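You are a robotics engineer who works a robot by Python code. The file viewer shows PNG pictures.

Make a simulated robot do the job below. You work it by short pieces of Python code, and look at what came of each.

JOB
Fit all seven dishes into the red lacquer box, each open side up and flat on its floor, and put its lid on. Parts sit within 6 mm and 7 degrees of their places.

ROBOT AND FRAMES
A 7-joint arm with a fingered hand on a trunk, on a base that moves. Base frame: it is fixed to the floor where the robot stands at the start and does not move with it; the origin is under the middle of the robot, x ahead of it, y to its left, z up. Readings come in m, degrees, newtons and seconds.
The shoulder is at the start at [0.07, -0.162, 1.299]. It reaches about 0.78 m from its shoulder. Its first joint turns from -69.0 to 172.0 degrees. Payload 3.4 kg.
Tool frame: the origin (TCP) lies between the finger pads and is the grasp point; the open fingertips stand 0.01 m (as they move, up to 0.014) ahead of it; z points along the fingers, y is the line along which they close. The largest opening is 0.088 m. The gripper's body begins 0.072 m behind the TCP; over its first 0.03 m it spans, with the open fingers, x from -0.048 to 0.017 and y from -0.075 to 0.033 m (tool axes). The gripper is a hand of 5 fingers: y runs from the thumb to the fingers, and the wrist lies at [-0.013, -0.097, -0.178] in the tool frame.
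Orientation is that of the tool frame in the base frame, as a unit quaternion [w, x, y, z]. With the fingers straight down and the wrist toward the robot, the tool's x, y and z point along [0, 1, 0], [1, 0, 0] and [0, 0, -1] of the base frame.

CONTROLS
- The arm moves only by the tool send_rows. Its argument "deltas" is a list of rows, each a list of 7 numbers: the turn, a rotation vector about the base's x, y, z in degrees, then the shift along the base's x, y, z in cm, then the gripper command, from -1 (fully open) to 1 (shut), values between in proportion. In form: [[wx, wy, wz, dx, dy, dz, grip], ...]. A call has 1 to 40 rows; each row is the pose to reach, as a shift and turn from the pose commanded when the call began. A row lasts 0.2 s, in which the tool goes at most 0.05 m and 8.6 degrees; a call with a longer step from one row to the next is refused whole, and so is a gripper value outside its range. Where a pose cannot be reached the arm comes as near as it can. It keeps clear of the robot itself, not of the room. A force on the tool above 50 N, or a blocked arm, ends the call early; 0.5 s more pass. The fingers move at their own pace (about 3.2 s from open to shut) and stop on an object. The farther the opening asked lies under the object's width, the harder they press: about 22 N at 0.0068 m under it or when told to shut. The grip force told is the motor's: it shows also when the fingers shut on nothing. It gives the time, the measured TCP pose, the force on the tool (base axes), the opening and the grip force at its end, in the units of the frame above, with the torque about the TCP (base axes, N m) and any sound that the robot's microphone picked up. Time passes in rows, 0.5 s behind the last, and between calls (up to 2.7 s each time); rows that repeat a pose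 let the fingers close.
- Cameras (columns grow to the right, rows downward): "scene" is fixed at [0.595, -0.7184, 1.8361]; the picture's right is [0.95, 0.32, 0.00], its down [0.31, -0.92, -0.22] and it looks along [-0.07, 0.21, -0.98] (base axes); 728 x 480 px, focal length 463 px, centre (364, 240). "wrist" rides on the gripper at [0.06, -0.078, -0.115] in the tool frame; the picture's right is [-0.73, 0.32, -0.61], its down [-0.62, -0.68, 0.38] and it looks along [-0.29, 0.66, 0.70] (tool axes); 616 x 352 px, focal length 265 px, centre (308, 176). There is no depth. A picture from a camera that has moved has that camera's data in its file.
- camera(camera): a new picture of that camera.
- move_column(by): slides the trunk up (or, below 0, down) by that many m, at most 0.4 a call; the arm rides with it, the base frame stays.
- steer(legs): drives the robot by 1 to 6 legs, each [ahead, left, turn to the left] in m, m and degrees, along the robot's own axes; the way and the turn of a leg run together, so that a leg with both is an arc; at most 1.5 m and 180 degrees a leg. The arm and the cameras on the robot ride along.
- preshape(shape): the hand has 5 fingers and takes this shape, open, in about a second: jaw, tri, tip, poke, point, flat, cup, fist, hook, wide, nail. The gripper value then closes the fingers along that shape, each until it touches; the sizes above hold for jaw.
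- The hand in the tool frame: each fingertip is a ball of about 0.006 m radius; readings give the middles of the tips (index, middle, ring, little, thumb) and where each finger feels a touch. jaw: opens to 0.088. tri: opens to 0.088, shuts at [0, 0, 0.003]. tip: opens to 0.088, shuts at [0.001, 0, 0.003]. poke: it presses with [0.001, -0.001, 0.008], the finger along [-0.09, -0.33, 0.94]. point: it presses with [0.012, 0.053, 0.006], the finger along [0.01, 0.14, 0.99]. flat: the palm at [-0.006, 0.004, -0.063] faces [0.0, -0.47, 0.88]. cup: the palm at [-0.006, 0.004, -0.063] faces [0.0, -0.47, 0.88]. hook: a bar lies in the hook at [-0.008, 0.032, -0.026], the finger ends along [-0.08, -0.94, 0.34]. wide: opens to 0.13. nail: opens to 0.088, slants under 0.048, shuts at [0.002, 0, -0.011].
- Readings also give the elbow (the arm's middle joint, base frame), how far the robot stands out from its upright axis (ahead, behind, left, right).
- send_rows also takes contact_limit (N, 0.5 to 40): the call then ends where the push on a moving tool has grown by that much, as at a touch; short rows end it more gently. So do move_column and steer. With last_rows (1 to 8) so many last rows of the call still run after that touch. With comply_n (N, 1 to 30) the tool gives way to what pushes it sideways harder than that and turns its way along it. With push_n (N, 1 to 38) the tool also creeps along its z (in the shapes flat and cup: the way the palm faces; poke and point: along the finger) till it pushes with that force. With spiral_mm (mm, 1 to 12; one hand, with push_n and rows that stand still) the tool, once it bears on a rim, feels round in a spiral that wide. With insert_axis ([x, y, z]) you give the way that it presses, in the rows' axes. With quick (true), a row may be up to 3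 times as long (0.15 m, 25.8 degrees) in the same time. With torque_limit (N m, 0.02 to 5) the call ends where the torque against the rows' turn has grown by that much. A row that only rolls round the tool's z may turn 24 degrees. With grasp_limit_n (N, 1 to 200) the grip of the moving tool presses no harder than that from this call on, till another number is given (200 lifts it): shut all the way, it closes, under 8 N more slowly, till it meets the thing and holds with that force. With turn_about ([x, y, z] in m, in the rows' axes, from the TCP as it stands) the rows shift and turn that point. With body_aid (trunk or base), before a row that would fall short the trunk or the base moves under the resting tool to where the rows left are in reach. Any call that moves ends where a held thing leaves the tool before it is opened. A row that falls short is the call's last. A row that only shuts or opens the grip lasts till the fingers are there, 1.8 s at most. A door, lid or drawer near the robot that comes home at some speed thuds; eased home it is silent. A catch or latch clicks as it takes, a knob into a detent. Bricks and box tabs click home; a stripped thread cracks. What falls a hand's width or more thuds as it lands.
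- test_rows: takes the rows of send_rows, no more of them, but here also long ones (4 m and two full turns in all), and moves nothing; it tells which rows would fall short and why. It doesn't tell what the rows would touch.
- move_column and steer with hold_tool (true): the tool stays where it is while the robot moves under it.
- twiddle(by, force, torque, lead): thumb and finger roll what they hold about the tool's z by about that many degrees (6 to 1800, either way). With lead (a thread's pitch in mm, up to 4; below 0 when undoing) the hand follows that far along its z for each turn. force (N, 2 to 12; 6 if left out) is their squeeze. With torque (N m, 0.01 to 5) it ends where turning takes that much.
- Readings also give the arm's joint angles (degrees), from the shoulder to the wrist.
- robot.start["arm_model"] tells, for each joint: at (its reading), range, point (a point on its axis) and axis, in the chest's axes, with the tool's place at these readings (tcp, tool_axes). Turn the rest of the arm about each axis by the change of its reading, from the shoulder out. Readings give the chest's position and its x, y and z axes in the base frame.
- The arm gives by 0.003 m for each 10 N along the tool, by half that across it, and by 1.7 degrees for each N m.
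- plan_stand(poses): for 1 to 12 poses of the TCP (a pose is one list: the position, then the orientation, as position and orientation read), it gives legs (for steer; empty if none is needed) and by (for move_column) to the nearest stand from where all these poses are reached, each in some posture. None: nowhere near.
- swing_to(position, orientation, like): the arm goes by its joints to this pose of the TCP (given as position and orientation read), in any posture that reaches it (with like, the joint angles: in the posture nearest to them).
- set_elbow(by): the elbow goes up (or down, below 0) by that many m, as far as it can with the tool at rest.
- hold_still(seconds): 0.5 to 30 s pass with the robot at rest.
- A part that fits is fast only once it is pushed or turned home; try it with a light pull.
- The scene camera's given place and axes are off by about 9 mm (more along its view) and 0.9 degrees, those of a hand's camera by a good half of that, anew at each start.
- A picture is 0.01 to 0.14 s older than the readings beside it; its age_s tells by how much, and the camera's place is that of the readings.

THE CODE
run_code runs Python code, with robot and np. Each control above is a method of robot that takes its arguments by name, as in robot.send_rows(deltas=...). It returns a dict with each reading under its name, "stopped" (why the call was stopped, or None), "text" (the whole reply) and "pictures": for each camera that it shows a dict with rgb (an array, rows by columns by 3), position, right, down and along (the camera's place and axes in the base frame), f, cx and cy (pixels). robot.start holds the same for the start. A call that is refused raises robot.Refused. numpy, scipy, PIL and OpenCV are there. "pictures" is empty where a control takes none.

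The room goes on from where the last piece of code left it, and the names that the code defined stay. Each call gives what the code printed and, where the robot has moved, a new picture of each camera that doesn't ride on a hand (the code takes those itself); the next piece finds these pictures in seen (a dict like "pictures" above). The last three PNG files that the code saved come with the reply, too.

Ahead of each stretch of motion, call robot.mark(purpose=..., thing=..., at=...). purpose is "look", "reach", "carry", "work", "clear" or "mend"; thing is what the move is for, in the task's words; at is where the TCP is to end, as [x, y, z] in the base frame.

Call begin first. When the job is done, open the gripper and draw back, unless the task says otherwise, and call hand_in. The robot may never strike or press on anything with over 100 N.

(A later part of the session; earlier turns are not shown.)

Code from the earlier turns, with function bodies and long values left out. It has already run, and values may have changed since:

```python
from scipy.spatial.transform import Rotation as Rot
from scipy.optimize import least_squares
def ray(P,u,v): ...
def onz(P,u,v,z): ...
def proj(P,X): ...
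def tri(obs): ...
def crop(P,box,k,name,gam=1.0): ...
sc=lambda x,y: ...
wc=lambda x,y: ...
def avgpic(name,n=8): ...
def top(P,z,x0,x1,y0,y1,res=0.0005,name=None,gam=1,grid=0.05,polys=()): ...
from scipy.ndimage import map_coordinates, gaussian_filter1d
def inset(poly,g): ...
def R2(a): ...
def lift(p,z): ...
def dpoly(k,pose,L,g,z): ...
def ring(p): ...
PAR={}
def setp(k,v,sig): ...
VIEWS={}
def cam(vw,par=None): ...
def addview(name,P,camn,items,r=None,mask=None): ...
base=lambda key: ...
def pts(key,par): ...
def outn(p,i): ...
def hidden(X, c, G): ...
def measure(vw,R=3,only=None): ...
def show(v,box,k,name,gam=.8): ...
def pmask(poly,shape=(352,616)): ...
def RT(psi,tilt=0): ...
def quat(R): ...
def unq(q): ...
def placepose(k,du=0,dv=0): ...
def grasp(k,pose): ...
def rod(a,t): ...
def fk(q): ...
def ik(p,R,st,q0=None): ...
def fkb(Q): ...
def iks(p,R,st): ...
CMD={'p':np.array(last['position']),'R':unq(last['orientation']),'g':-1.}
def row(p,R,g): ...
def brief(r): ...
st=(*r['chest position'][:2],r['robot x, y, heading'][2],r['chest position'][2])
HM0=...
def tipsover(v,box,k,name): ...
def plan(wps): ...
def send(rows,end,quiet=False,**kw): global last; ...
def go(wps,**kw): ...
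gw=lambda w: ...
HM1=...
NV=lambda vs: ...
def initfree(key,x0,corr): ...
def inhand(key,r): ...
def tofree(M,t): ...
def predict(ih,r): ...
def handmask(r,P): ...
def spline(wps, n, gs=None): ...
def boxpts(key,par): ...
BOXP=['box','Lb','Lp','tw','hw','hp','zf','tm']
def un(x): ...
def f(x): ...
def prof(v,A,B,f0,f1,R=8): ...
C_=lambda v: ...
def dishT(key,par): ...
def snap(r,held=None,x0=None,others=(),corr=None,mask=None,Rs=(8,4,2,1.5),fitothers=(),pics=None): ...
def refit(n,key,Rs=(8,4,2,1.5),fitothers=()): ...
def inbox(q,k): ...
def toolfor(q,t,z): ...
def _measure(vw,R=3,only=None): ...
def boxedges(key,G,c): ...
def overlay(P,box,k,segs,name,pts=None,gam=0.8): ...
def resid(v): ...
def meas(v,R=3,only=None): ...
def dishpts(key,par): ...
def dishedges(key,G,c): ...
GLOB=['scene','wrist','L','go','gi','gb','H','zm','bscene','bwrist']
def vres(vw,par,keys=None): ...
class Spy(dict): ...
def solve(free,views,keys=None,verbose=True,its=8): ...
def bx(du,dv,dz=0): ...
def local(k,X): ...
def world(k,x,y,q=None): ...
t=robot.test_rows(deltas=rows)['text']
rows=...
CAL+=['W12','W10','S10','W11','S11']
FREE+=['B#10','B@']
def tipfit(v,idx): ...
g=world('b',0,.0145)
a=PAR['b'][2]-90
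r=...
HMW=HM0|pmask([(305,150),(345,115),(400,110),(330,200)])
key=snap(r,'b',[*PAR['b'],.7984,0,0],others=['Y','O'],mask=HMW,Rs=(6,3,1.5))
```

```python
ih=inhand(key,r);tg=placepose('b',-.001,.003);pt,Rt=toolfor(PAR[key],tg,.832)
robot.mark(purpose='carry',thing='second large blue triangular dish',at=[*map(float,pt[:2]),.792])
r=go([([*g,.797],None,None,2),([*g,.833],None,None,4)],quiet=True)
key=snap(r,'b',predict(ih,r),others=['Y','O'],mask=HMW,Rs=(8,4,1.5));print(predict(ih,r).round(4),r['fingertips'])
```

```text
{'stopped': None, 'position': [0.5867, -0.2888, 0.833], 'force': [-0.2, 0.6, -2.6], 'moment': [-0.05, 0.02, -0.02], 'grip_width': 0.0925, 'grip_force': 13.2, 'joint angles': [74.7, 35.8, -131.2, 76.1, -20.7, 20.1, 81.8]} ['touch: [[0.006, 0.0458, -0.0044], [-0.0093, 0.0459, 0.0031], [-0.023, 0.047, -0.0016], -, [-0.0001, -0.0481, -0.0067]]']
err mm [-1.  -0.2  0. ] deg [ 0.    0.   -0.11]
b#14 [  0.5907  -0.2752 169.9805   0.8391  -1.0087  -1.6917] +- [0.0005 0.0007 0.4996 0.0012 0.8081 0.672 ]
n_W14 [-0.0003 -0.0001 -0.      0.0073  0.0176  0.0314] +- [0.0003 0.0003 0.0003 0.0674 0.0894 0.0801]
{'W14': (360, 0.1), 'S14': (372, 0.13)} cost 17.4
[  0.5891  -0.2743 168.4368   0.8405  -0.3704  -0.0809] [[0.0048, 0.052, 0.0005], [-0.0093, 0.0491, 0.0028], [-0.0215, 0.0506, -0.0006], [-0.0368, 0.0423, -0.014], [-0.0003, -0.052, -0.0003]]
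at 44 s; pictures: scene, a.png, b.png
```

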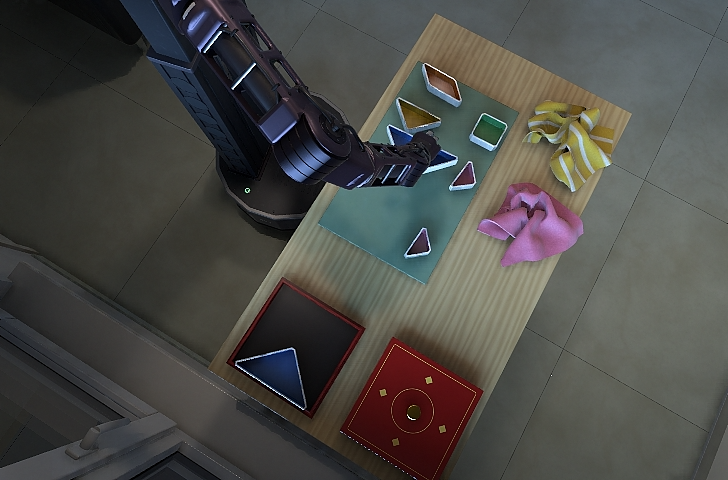

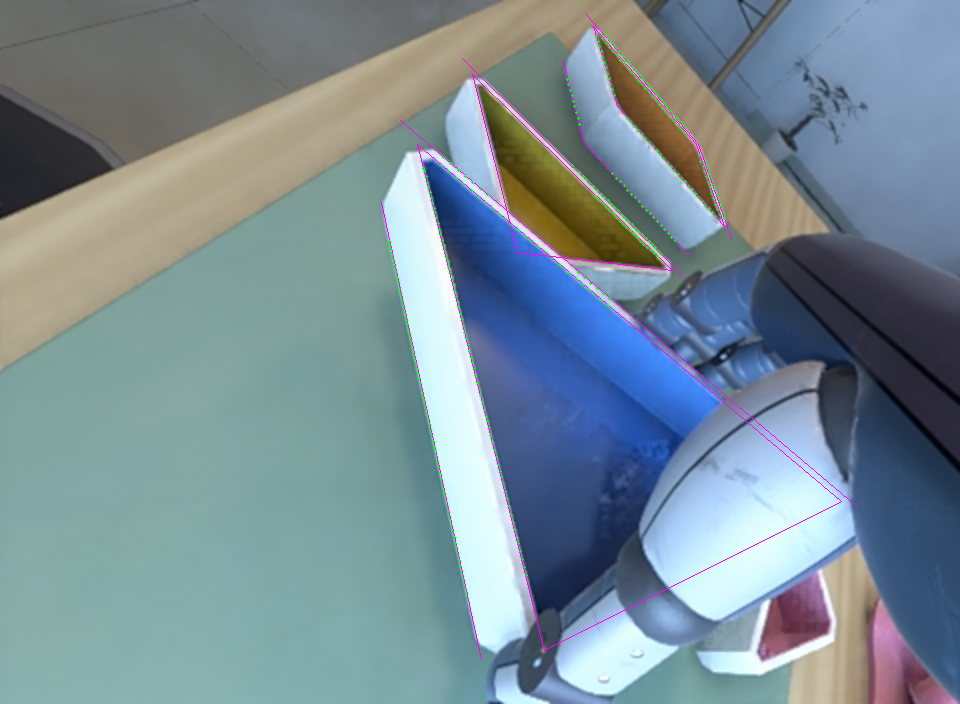

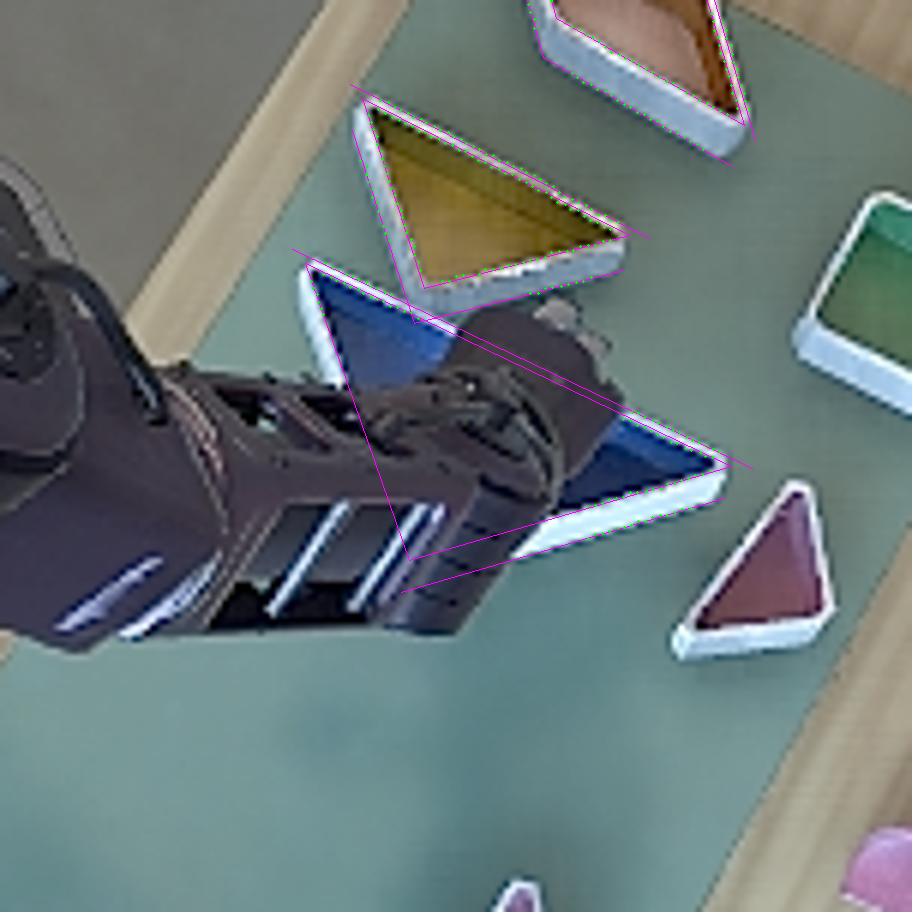

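```python
def toolfor3(ih,t,zrim,level=1.):
    M=Rot.from_euler('z',t[2],degrees=True).as_matrix();R=M@ih[0].T
    return np.r_[t[:2],zrim]-R@ih[1],Rot.from_matrix(R)
ZR=float(PAR['zf'][0]+PAR['ft'][0]+PAR['H'][0])
ih=inhand(key,r);tg=placepose('b',-.0015,.004);pt,Rt=toolfor3(ih,tg,ZR+.037)
rows,end=spline([(.45,[.555,-.52,.852],RT(35)),(1,pt,Rt)],22)
t=robot.test_rows(deltas=rows+[row(pt-[0,0,.04],Rt,-.2)])['text'];print(t)
if t.startswith('every'):
    r=send(rows,end,quiet=True)
    key=snap(r,'b',predict(ih,r),others=['B@','box'],mask=HMW,Rs=(6,3,1.5));print(predict(ih,r).round(4),inbox(PAR[key],'b'),r['fingertips']);resid('W15');resid('S15')
```

```text
would fall short: row 20, 21, 22, 23 (row 20: the arm is stretched; short by 0.006 m and 1.0 degrees; the last pose is in reach with the trunk moved by -0.2 m; with body_aid the robot looks for a place from which the rows are in reach)
fingertips at the last pose, as now bent (base frame): [[0.571, -0.785, 0.79], [0.565, -0.798, 0.787], [0.563, -0.811, 0.79], [0.551, -0.823, 0.803], [0.468, -0.765, 0.789]]
at 44 s; pictures: scene
```

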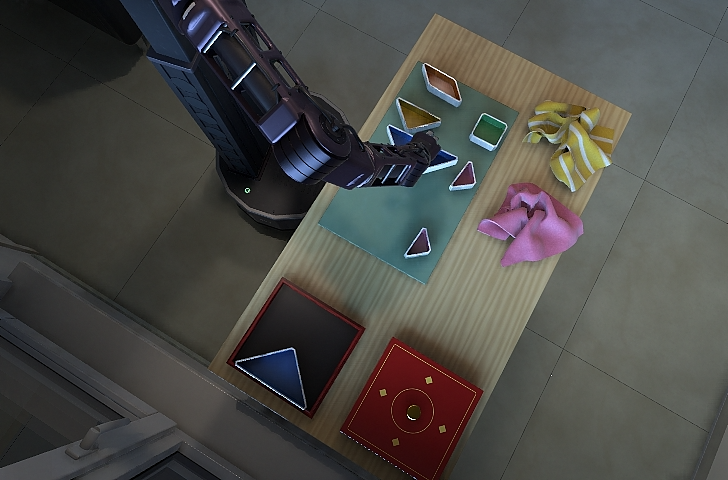

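```python
pp={'bput':(pt[:2],-13),'Ypick':(world('Y',0,.01),79),'Yput':(world('Y',0,.01,placepose('Y')),-58),'Gpick':(PAR['G'][:2],79),'Gpick2':(PAR['G'][:2],-11),'Gput':(placepose('G')[:2],31.5)}
for k in('s1','s2','O'): pp[k+'pick']=grasp(k,PAR[k]);pp[k+'put']=grasp(k,placepose(k))
print(list(pp))
for zc in(1.25,1.22,1.19): print(zc,[int(min(iks(np.r_[p_,z],RT(a),(*st[:3],zc))[0] for z in(.79,.835))) for p_,a in pp.values()])
r=robot.move_column(by=-.075,hold_tool=True);brief(r)
CMD.update(p=np.array(r['position']),R=unq(r['orientation'])) if r['stopped'] else None
rows,end=spline([(.45,[.555,-.52,.852],RT(35)),(1,pt,Rt)],22)
t=robot.test_rows(deltas=rows+[row(pt-[0,0,.04],Rt,-.2)])['text'];print(t)
if t.startswith('every'):
    r=send(rows,end,quiet=True)
    key=snap(r,'b',predict(ih,r),others=['B@','box'],mask=HMW,Rs=(6,3,1.5));print(predict(ih,r).round(4),inbox(PAR[key],'b'),r['fingertips']);resid('W15');resid('S15')
```

```text
['bput', 'Ypick', 'Yput', 'Gpick', 'Gpick2', 'Gput', 's1pick', 's1put', 's2pick', 's2put', 'Opick', 'Oput']
1.25 [-99, 48, 38, -99, 22, -99, 38, 17, 23, 53, 39, 53]
1.22 [31, 43, 36, -99, 25, 21, 35, 15, 20, 53, 41, 50]
1.19 [42, 39, 32, -99, 22, 26, 33, 16, 17, 49, 43, 45]
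{'stopped': None, 'clock': 45.6, 'position': [0.5864, -0.289, 0.8335], 'orientation': [0.0, 0.095, 0.995, 0.0], 'force': [0.0, 0.4, -2.1], 'moment': [-0.01, 0.01, 0.0], 'grip_width': 0.0927, 'grip_force': 13.4, 'shape': 'wide', 'fingertips': [[0.0048, 0.052, 0.0005], [-0.0093, 0.0491, 0.0028], [-0.0227, 0.0509, -0.0003], [-0.0368, 0.0423, -0.014], [-0.0001, -0.0524, 0.0001]], 'touch': [[0.0052, 0.0457, -0.0056], [-0.0092, 0.0463, 0.0031], [-0.023, 0.0462, -0.0024], None, [0.0002, -0.0476, -0.0066]], 'joint angles': [90.4, 39.1, -139.5, 90.3, -23.2, 18.0, 91.1], 'elbow': [0.4494, -0.4993, 1.2084], 'robot x, y, heading': [0.1325, -0.153, -0.2], 'chest position': [0.1307, -0.1567, 1.2288]}
every row is in reach
fingertips at the last pose, as now bent (base frame): [[0.57, -0.785, 0.79], [0.565, -0.798, 0.787], [0.562, -0.812, 0.79], [0.551, -0.823, 0.803], [0.468, -0.764, 0.789]]
{'stopped': None, 'position': [0.5181, -0.7774, 0.8299], 'force': [-0.3, -0.3, -1.1], 'moment': [0.04, 0.03, 0.01], 'grip_width': 0.0925, 'grip_force': 12.9, 'joint angles': [59.6, 75.7, -113.3, 46.2, -1.6, 23.6, 109.1]} ['touch: [[0.0064, 0.0458, -0.004], [-0.0088, 0.0464, 0.0035], [-0.0226, 0.0463, -0.0021], -, [-0.0002, -0.0484, -0.0061]]']
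err mm [-0.9 -0.5 -0.4] deg [0.06 0.24 0.27]
b#15 [ 0.5317 -0.7798 75.8186  0.8363 -1.8117  1.1657] +- [0.0003 0.0004 0.2797 0.0007 0.4022 0.5845]
n_W15 [ 0.0002  0.0001  0.0002  0.0503 -0.0081 -0.0417] +- [0.0004 0.0002 0.0004 0.0928 0.0988 0.0814]
{'W15': (332, 0.11), 'S15': (559, 0.12)} cost 18.3
[ 0.5314 -0.7824 76.8333  0.836   0.0567  0.2384] [-2.5  6.  -0.7] [[0.0048, 0.052, 0.0005], [-0.0093, 0.0491, 0.0028], [-0.0233, 0.051, -0.0006], [-0.0368, 0.0423, -0.014], [-0.0001, -0.0524, 0.0001]]
W15 [('b#15', 'i', 0, 28, 0.4), ('b#15', 't', 0, 26, 0.21), ('b#15', 'i', 1, 67, 0.05), ('b#15', 'b', 1, 70, -0.05), ('box', 'f', 2, 70, -0.03), ('box', 'w', 2, 70, -0.13)]
S15 [('b#15', 'i', 0, 54, -0.06), ('b#15', 't', 0, 58, -0.04), ('b#15', 'i', 1, 37, -0.25), ('b#15', 't', 1, 39, 0.14), ('b#15', 'i', 2, 12, 0.32), ('B@', 'i', 0, 64, 0.18), ('B@', 't', 0, 65, 0.02), ('B@', 'i', 1, 13, 0.8), ('box', 'p', 0, 55, 0.09), ('box', 'p', 1, 70, 0.02), ('box', 'p', 2, 70, -0.03), ('box', 'p', 3, 21, -0.04)]
at 51 s; pictures: scene, a.png, b.png
```

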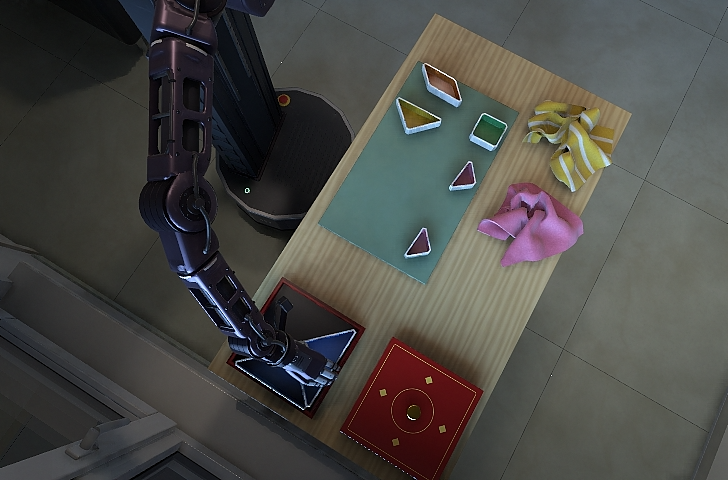

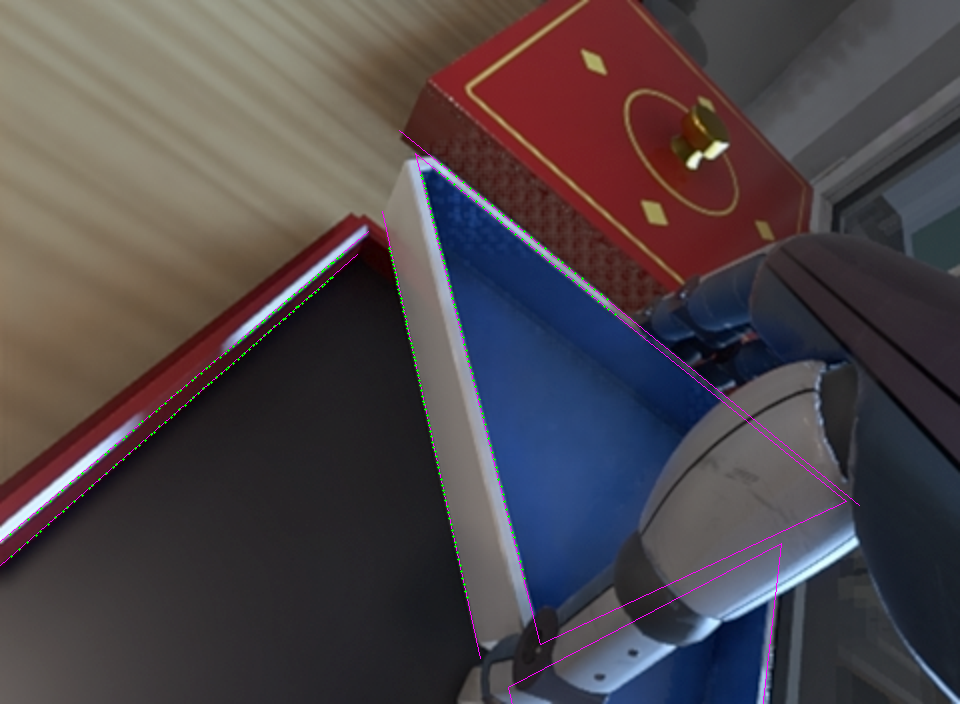

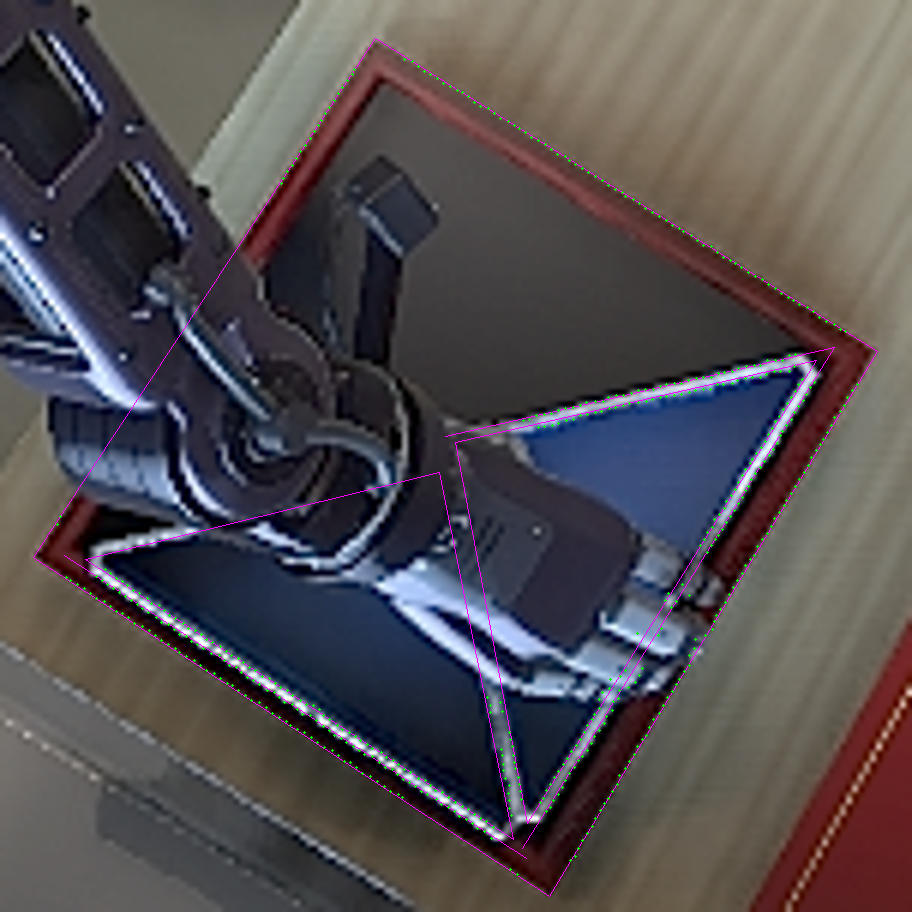

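```python
tg=placepose('b',-.0008,.003);pt,Rt=toolfor(PAR[key],tg,.7935)
Rt=Rot.from_rotvec(np.radians([1.2,-.7,0]))*Rt;ih=inhand(key,r)
r=go([([*pt[:2],.823],Rt,None,2),([*pt[:2],.7935],Rt,None,6)],contact_limit=4,quiet=True)
key=snap(r,'b',predict(ih,r),others=['B@','box'],mask=HMW,Rs=(6,3,1.5));print(predict(ih,r).round(4),inbox(PAR[key],'b'),r['fingertips'])
```

```text
{'stopped': None, 'position': [0.5188, -0.7804, 0.7914], 'force': [-0.3, -0.7, -1.9], 'moment': [-0.02, 0.03, 0.01], 'grip_width': 0.0934, 'grip_force': 13.3, 'joint angles': [45.0, 64.3, -105.1, 24.2, 10.3, 34.5, 100.9]} ['touch: [[0.0053, 0.0464, -0.0052], [-0.0091, 0.0458, 0.0018], [-0.0229, 0.046, -0.0015], -, [0.0007, -0.0487, -0.006]]']
err mm [-1.2 -0.  -2.1] deg [-0.19  0.08  0.1 ]
b#16 [ 0.5326 -0.7842 75.788   0.7992 -0.5127 -0.5999] +- [0.0003 0.0005 0.3145 0.0007 0.5982 0.8553]
n_W16 [-0.0001 -0.0004 -0.0001 -0.0115  0.0167 -0.0436] +- [0.0004 0.0002 0.0004 0.0965 0.0981 0.0829]
{'W16': (255, 0.13), 'S16': (557, 0.11)} cost 16.5
[ 0.5323 -0.7827 76.3819  0.798  -0.8673  0.2916] [-0.6  1.9 -0.8] [[0.0037, 0.051, 0.001], [-0.0094, 0.0505, 0.0026], [-0.0231, 0.0502, 0.0], [-0.0368, 0.0423, -0.014], [0.0009, -0.0534, 0.0005]]
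at 53 s; pictures: scene, a.png, b.png
```

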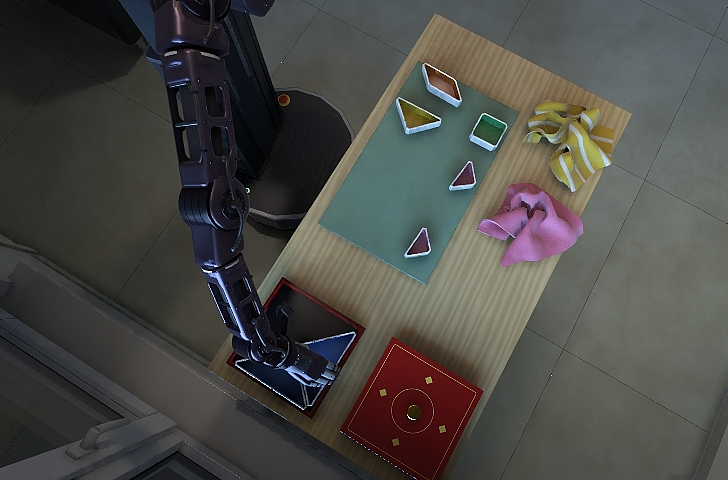

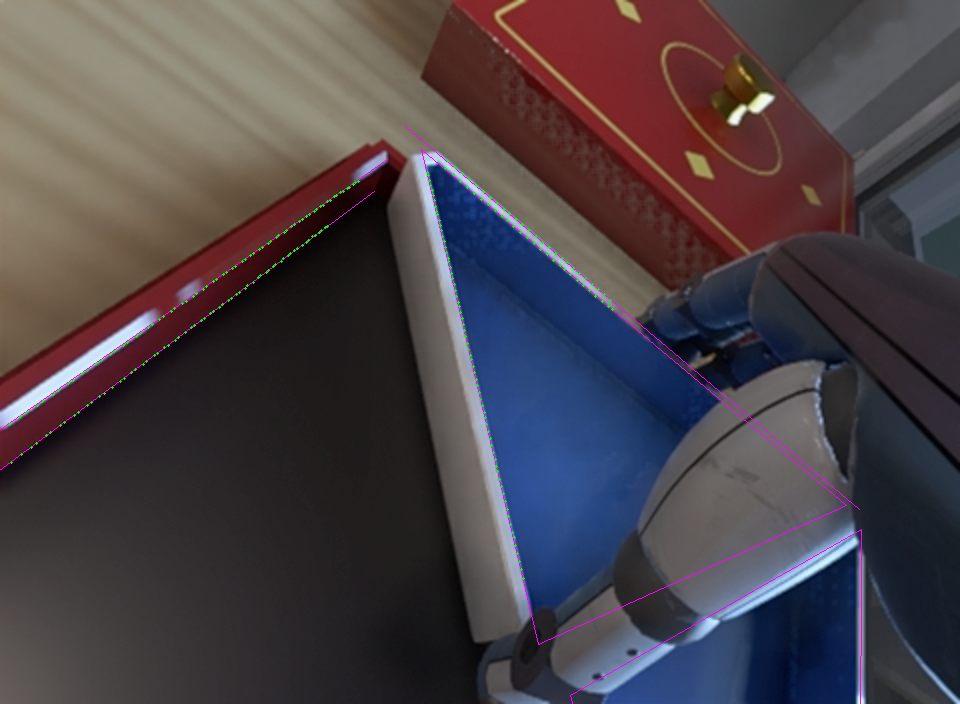

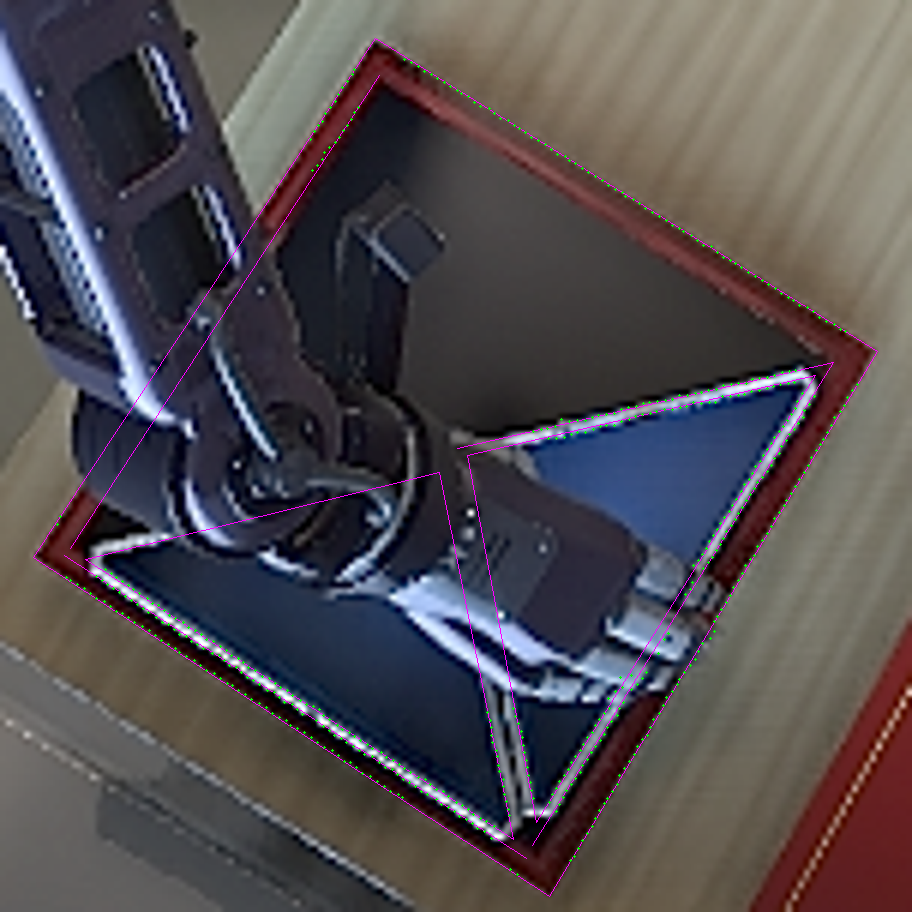

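```python
tg=placepose('b',.0017,-.0008);pt,Rt=toolfor(PAR[key],tg,.7935)
r=go([(pt,Rt,None,3)],contact_limit=3,quiet=True)
robot.mark(purpose='clear',thing='second large blue triangular dish',at=[*map(float,CMD['p'][:2]),.84])
p0=CMD['p'].copy()
r=go([(p0,None,-.64,1),(p0,None,-.64,1),(p0+[0,0,.025],None,-.64,2),(p0+[-.01,.03,.055],None,-.6,2)],quiet=True)
setp('b@',tg,[.02,.02,10])
snap(r,others=['B@','b@','box'],mask=HMW,fitothers=['b@'],Rs=(4,2,1.5));print(inbox(PAR['b@'],'b'))
```

```text
{'stopped': None, 'position': [0.52, -0.7822, 0.7934], 'force': [-0.7, -0.5, -2.3], 'moment': [0.02, 0.05, 0.04], 'grip_width': 0.0934, 'grip_force': 13.1, 'joint angles': [44.4, 61.2, -107.5, 17.4, 12.7, 38.7, 101.1]} ['touch: [[0.0049, 0.0462, -0.0048], [-0.0091, 0.045, 0.0017], [-0.0231, 0.0452, -0.0012], -, [0.0006, -0.0478, -0.007]]']
err mm [-1.5  1.5 -0.1] deg [-0.2   0.07 -0.25]
{'stopped': None, 'position': [0.51, -0.7534, 0.8499], 'force': [-0.3, 0.3, 0.4], 'moment': [0.01, 0.01, 0.0], 'grip_width': 0.104, 'grip_force': 0.1, 'joint angles': [70.0, 82.9, -119.3, 60.5, -11.1, 18.4, 115.4]} []
err mm [-1.5  0.3  1.4] deg [0.05 0.11 0.07]
b@ [ 0.5339 -0.785  76.3402] +- [0.0003 0.0002 0.1823]
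n_W17 [-0.     -0.0002  0.      0.0083  0.0032 -0.0381] +- [0.0003 0.0002 0.0003 0.0915 0.0959 0.0783]
{'W17': (279, 0.2), 'S17': (562, 0.13)} cost 17.0
[ 0.8  1.4 -0.2]
at 57 s; pictures: scene, a.png, b.png
```

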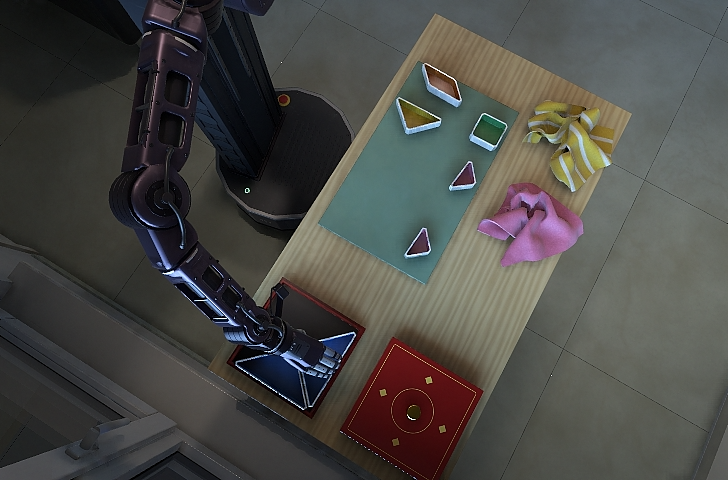

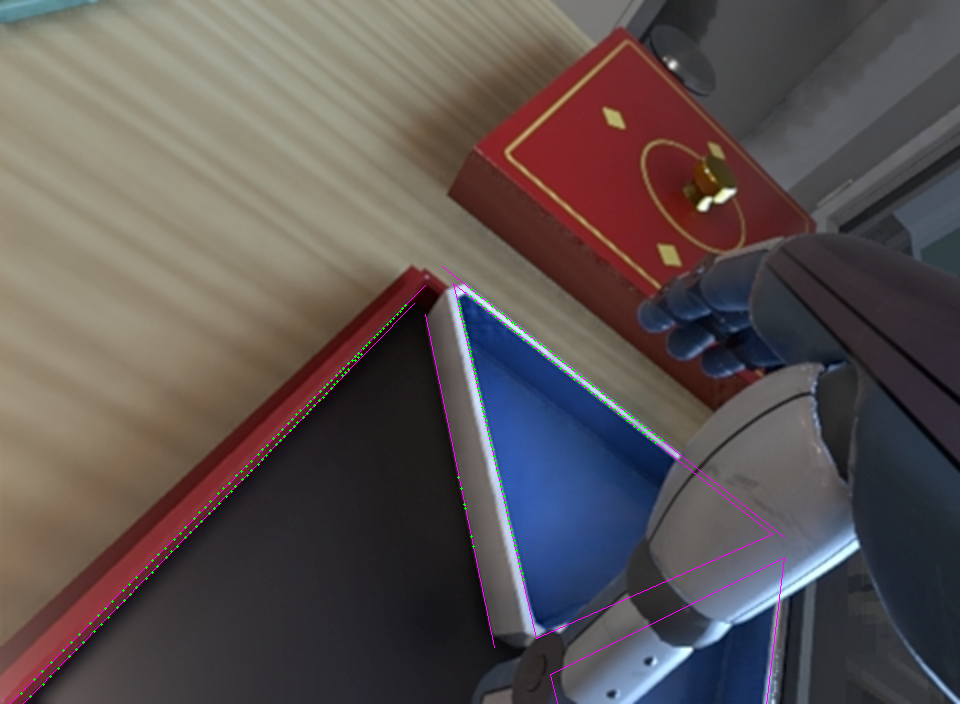

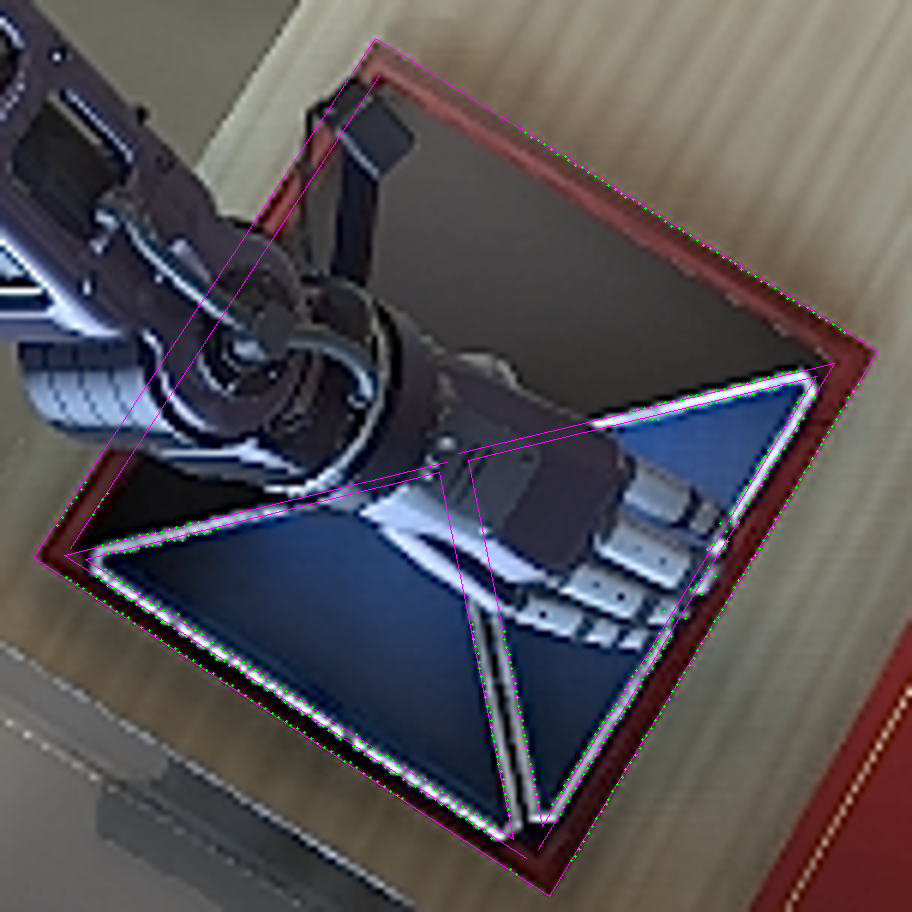

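```python
g=world('Y',0,.0096);a=PAR['Y'][2]-90
robot.mark(purpose='reach',thing='yellow triangular dish',at=[*map(float,g),.794])
r=robot.preshape(shape='tri');print(r['fingertips'],r['grip_width']);CMD['g']=-1
rows,end=spline([(.5,[.53,-.47,.865],RT(35)),(1,[*g,.822],RT(a))],20,[(1,gw(.08))])
t=robot.test_rows(deltas=rows+[row([*g,.79],RT(a),-1)])['text'];print(t)
if t.startswith('every'):
    r=send(rows,end)
    snap(r,others=['Y','O'],mask=HM0,Rs=(5,2,1.5))
    addview('S18b',VIEWS['S18']['P'],'scene',['B@','b@','box']);meas('S18b',1.5);resid('S18b');show('S18b',(220,270,372,422),6,'c.png')
```

```text
[[0.0065, 0.05, 0.0023], [-0.0072, 0.0498, 0.0032], [-0.0208, -0.0055, -0.0428], [-0.0301, -0.0073, -0.0469], [0.0, -0.05, 0.0011]] 0.0821
every row is in reach
fingertips at the last pose, as now bent (base frame): [[0.56, -0.125, 0.788], [0.575, -0.128, 0.787], [0.577, -0.186, 0.834], [0.586, -0.19, 0.838], [0.547, -0.225, 0.789]]
clock: 63.0
position: [0.5576, -0.1766, 0.8216]
orientation: [-0.001, 0.098, 0.995, 0.001]
force: [0.1, -0.5, -0.2]
moment: [-0.02, -0.03, 0.0]
grip_width: 0.0776
grip_force: 0.0
shape: tri
fingertips: [[0.0068, 0.0452, 0.0033], [-0.0085, 0.0455, 0.003], [-0.021, -0.0064, -0.0461], [-0.0314, -0.0075, -0.0519], [-0.0001, -0.0467, 0.0018]]
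joint angles: [61.6, 37.1, -96.9, 97.2, -103.3, 34.6, 158.7]
elbow: [0.4275, -0.4835, 1.0984]
joints allow a turn about the tool's z of: [10.0, -290.0]
trunk travel left (down, up): [-0.715, 0.225]
robot x, y, heading: [0.1325, -0.153, -0.2]
stands out: [0.482, 0.261, 0.261, 0.393]
chest position: [0.1305, -0.1568, 1.2276]
chest axes: [[1.0, -0.0042, -0.0008], [0.0042, 1.0, 0.0015], [0.0008, -0.0015, 1.0]]
err mm [-0.1 -1.  -0.4] deg [ 0.13  0.1  -0.02]
n_W18 [-0.0005  0.0011  0.0003 -0.053   0.0451  0.042 ] +- [0.0002 0.0002 0.0003 0.0772 0.0942 0.085 ]
{'W18': (256, 0.19), 'S18': (137, 0.11)} cost 23.5
S18b [('B@', 'i', 0, 64, 0.12), ('B@', 't', 0, 65, -0.0), ('B@', 'i', 1, 45, 0.34), ('B@', 'i', 2, 44, -0.23), ('B@', 't', 2, 43, 0.07), ('b@', 'i', 0, 66, -0.11), ('b@', 't', 0, 67, 0.02), ('b@', 'i', 1, 43, -0.21), ('b@', 't', 1, 42, 0.04), ('b@', 'i', 2, 45, 0.09), ('box', 'p', 0, 55, 0.05), ('box', 'p', 1, 70, -0.15), ('box', 'p', 2, 70, 0.04), ('box', 'p', 3, 70, 0.19), ('box', 'w', 3, 67, 0.24)]
at 63 s; pictures: scene, a.png, b.png, c.png
```

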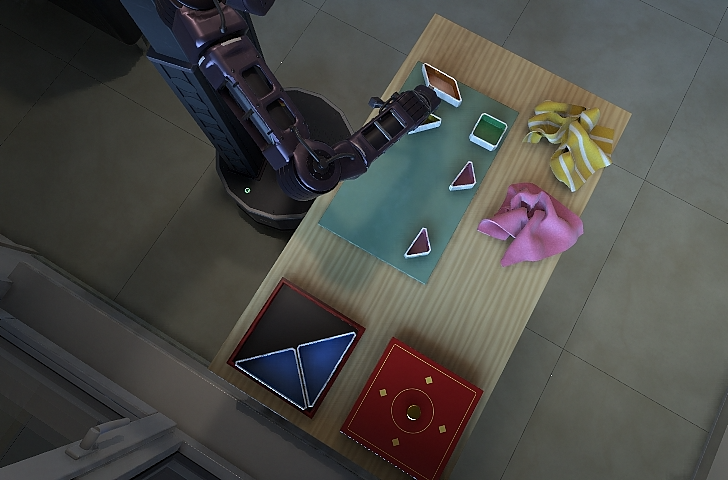

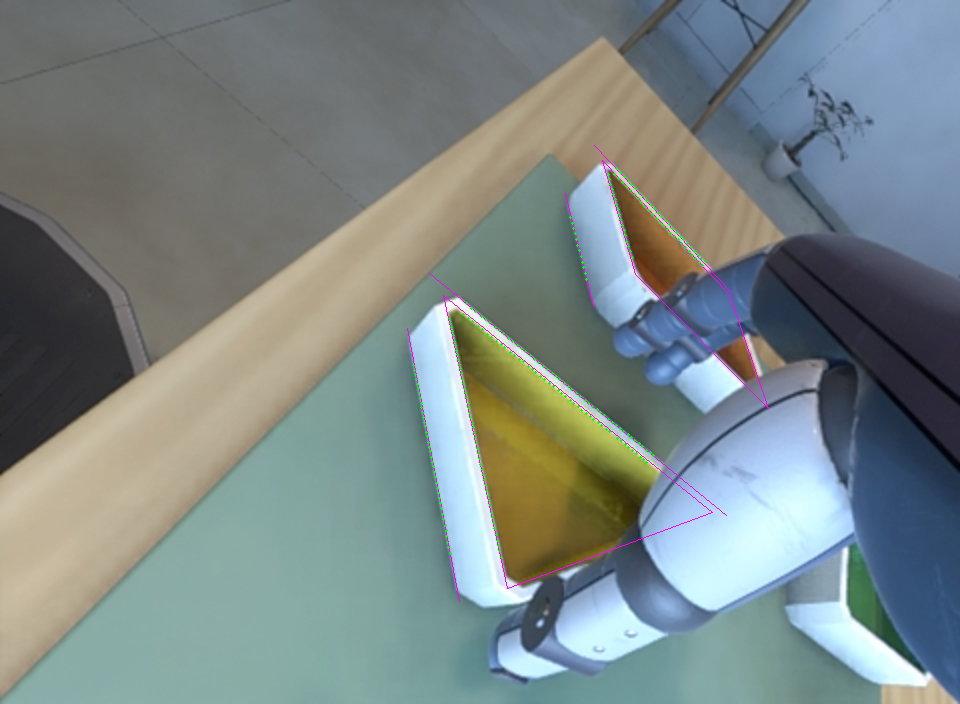

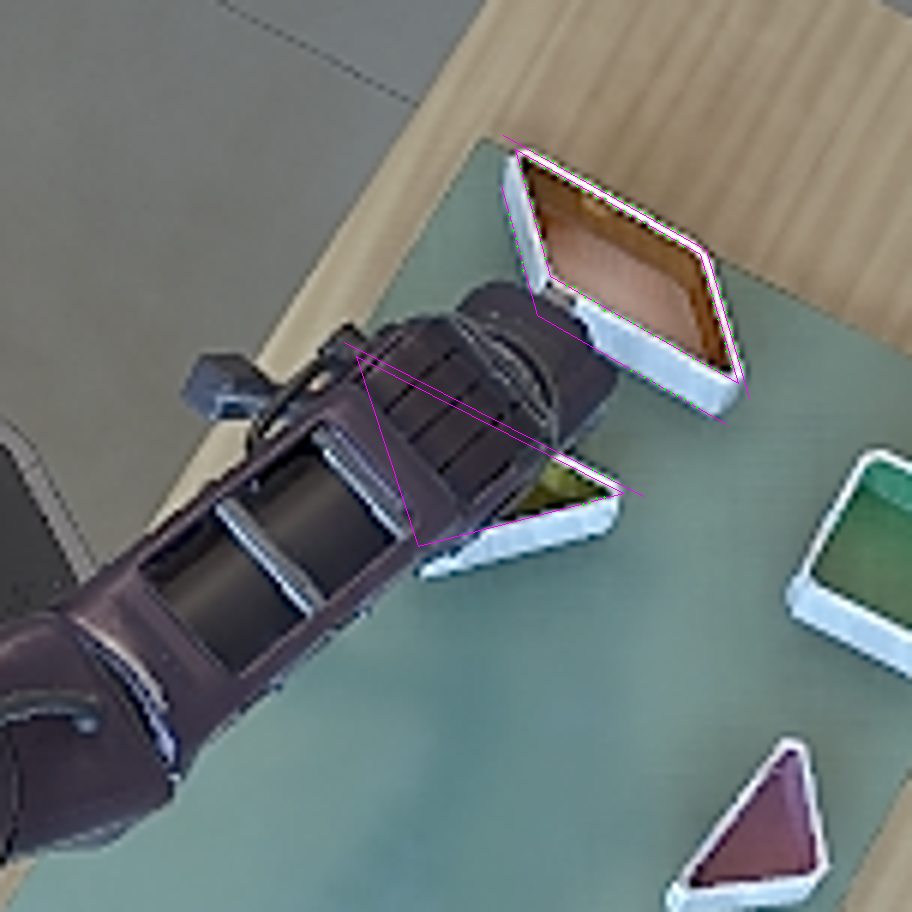

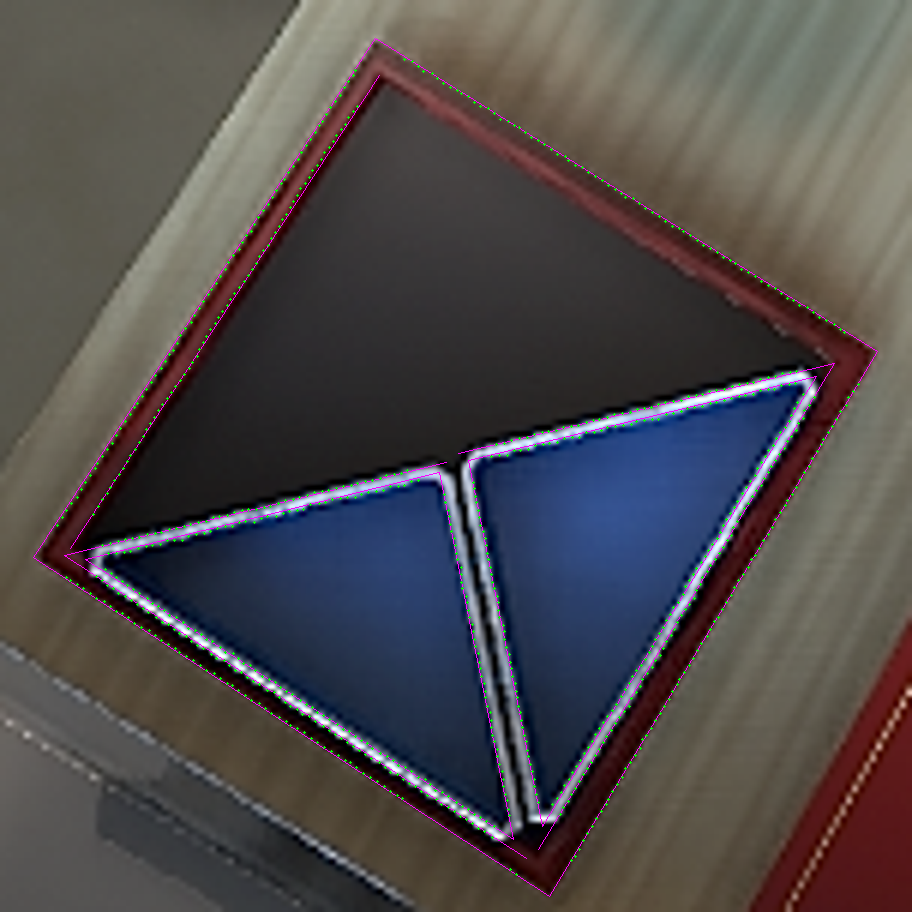

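```python
gp=world('Y',0,.0096,placepose('Y',.003,-.003));ap=placepose('Y')[2]-90
t=robot.test_rows(deltas=[row([*g,.794],RT(a),-1),row([*g,.835],RT(a),-1),row([.53,-.5,.855],RT(20),-1),row([*gp,.83],RT(ap),-1),row([*gp,.794],RT(ap),-1)])['text'];print(t)
if t.startswith('every'):
    r=go([([*g,.806],RT(a),gw(.079),2),([*g,.7945],None,gw(.078),3),([*g,.7945],None,gw(.078),1),([*g,.7945],None,gw(.05),1),([*g,.7945],None,gw(.05),2)],grasp_limit_n=11,quiet=True);print(r['fingertips'])
    if not r['stopped'] and .058<r['grip_width']<.068:
        setp('Y#0',[*PAR['Y'],.7984,0,0],1);ih=inhand('Y#0',r)
        robot.mark(purpose='carry',thing='yellow triangular dish',at=[*map(float,gp),.795])
        r=go([([*g,.80],None,None,2),([g[0]-.004,g[1]-.02,.83],None,None,3)],quiet=True)
        key=snap(r,'Y',predict(ih,r),others=['O'],mask=HM0|HM1,Rs=(8,4,1.5));print(predict(ih,r).round(4),r['fingertips'])
```

```text
would fall short: row 4, 5 (row 4: joint 5, 7 at its end (1 is at the shoulder); short by 0.048 m and 18.0 degrees; another posture of the arm reaches the last pose; with body_aid the robot looks for a place from which the rows are in reach)
fingertips at the last pose, as now bent (base frame): [[0.444, -0.72, 0.791], [0.431, -0.728, 0.791], [0.393, -0.691, 0.84], [0.384, -0.695, 0.846], [0.389, -0.645, 0.792]]
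at 63 s; pictures: scene
```

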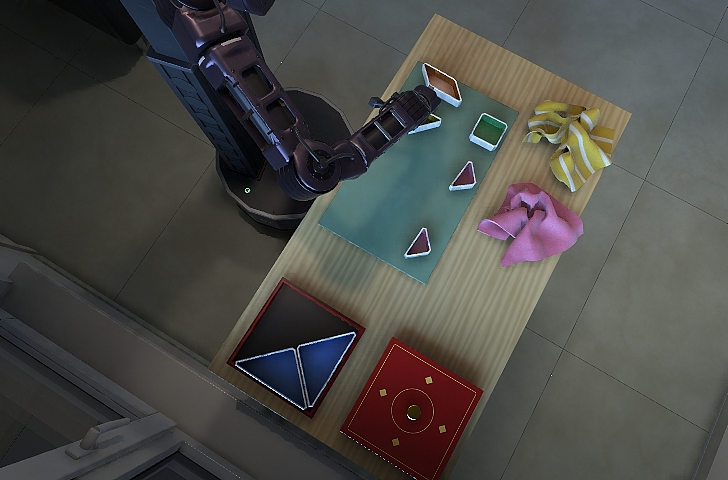

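```python
for mid in ([([.53,-.47,.86],35),([.49,-.70,.85],-13)],[([.53,-.47,.86],55),([.46,-.68,.85],10)],[([.53,-.47,.86],65),([.45,-.68,.85],25)],[([.53,-.47,.86],45),([.51,-.74,.85],-13)]):
    print(mid,robot.test_rows(deltas=[row([*g,.794],RT(a),-1),row([*g,.835],RT(a),-1)]+[row(p_,RT(b),-1) for p_,b in mid]+[row([*gp,.83],RT(ap),-1),row([*gp,.794],RT(ap),-1)])['text'].split('\n')[0])
```

```text
[([0.53, -0.47, 0.86], 35), ([0.49, -0.7, 0.85], -13)] would fall short: row 5, 6 (row 5: joint 5, 7 at its end (1 is at the shoulder); short by 0.023 m and 14.0 degrees; another posture of the arm reaches the last pose; with body_aid the robot looks for a place from which the rows are in reach)
[([0.53, -0.47, 0.86], 55), ([0.46, -0.68, 0.85], 10)] every row is in reach
[([0.53, -0.47, 0.86], 65), ([0.45, -0.68, 0.85], 25)] every row is in reach
[([0.53, -0.47, 0.86], 45), ([0.51, -0.74, 0.85], -13)] would fall short: row 5, 6 (row 5: joint 5, 7 at its end (1 is at the shoulder); short by 0.031 m and 14.0 degrees; another posture of the arm reaches the last pose; with body_aid the robot looks for a place from which the rows are in reach)
at 63 s; pictures: scene
```

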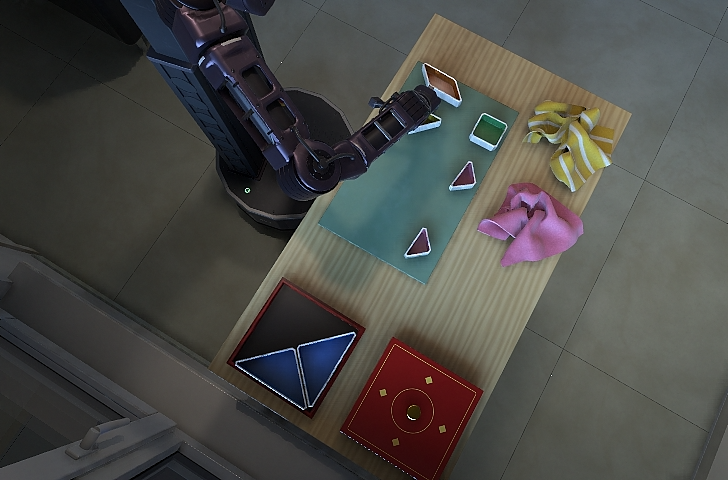

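```python
r=go([([*g,.806],RT(a),gw(.08),2),([*g,.7945],None,gw(.08),3),([*g,.7945],None,gw(.08),1),([*g,.7945],None,gw(.05),1),([*g,.7945],None,gw(.05),2)],grasp_limit_n=11,quiet=True);print(r['fingertips'])
if not r['stopped'] and .058<r['grip_width']<.068:
    setp('Y#0',[*PAR['Y'],.7984,0,0],1);ih=inhand('Y#0',r)
    robot.mark(purpose='carry',thing='yellow triangular dish',at=[*map(float,gp),.795])
    r=go([([*g,.80],None,None,2),([g[0]-.002,g[1]-.01,.818],None,None,2)],quiet=True)
    key=snap(r,'Y',predict(ih,r),others=['O'],mask=HM0|HM1,Rs=(8,4,1.5));print(predict(ih,r).round(4),r['fingertips'])
```

```text
{'stopped': None, 'position': [0.5576, -0.1754, 0.7932], 'force': [0.9, 0.3, 0.3], 'moment': [0.04, -0.01, 0.01], 'grip_width': 0.0606, 'grip_force': 10.9, 'joint angles': [58.5, 35.3, -97.1, 92.4, -102.3, 32.2, 154.6]} ['touch: [[0.0061, 0.0318, 0.0043], [-0.0082, 0.0318, 0.0024], -, -, [0.0002, -0.0327, 0.0035]]']
err mm [-0.1  0.2 -1.3] deg [ 0.13  0.1  -0.02]
[[0.0076, 0.0365, 0.0038], [-0.0082, 0.0353, 0.0036], [-0.0213, -0.0059, -0.0511], [-0.0304, -0.0074, -0.0577], [-0.0001, -0.0378, 0.0029]]
{'stopped': None, 'position': [0.5552, -0.1856, 0.8183], 'force': [-0.9, -0.2, -1.5], 'moment': [-0.03, -0.01, -0.02], 'grip_width': 0.0606, 'grip_force': 11.5, 'joint angles': [61.8, 38.5, -97.8, 97.3, -101.9, 33.5, 156.8]} ['touch: [[0.0071, 0.0315, 0.0037], [-0.0073, 0.0317, 0.0034], -, -, [-0.0002, -0.0324, 0.0023]]']
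err mm [-0.5 -0.   0.3] deg [ 0.13  0.1  -0.25]
Y#19 [  0.559   -0.1768 169.7658   0.823    1.1337   1.1697] +- [0.0007 0.0022 1.6473 0.0024 2.45   1.5842]
n_W19 [-0.0003 -0.0001 -0.0002 -0.0445  0.0077  0.0432] +- [0.0003 0.0004 0.0003 0.0856 0.0976 0.0904]
{'W19': (226, 0.1), 'S19': (143, 0.12)} cost 7.8
[  0.5572  -0.1764 168.5391   0.8235  -0.0002   0.0002] [[0.0076, 0.0365, 0.0038], [-0.0066, 0.036, 0.0026], [-0.0201, -0.0035, -0.0553], [-0.0305, -0.0049, -0.0589], [-0.0001, -0.0378, 0.0029]]
at 67 s; pictures: scene, a.png, b.png
```

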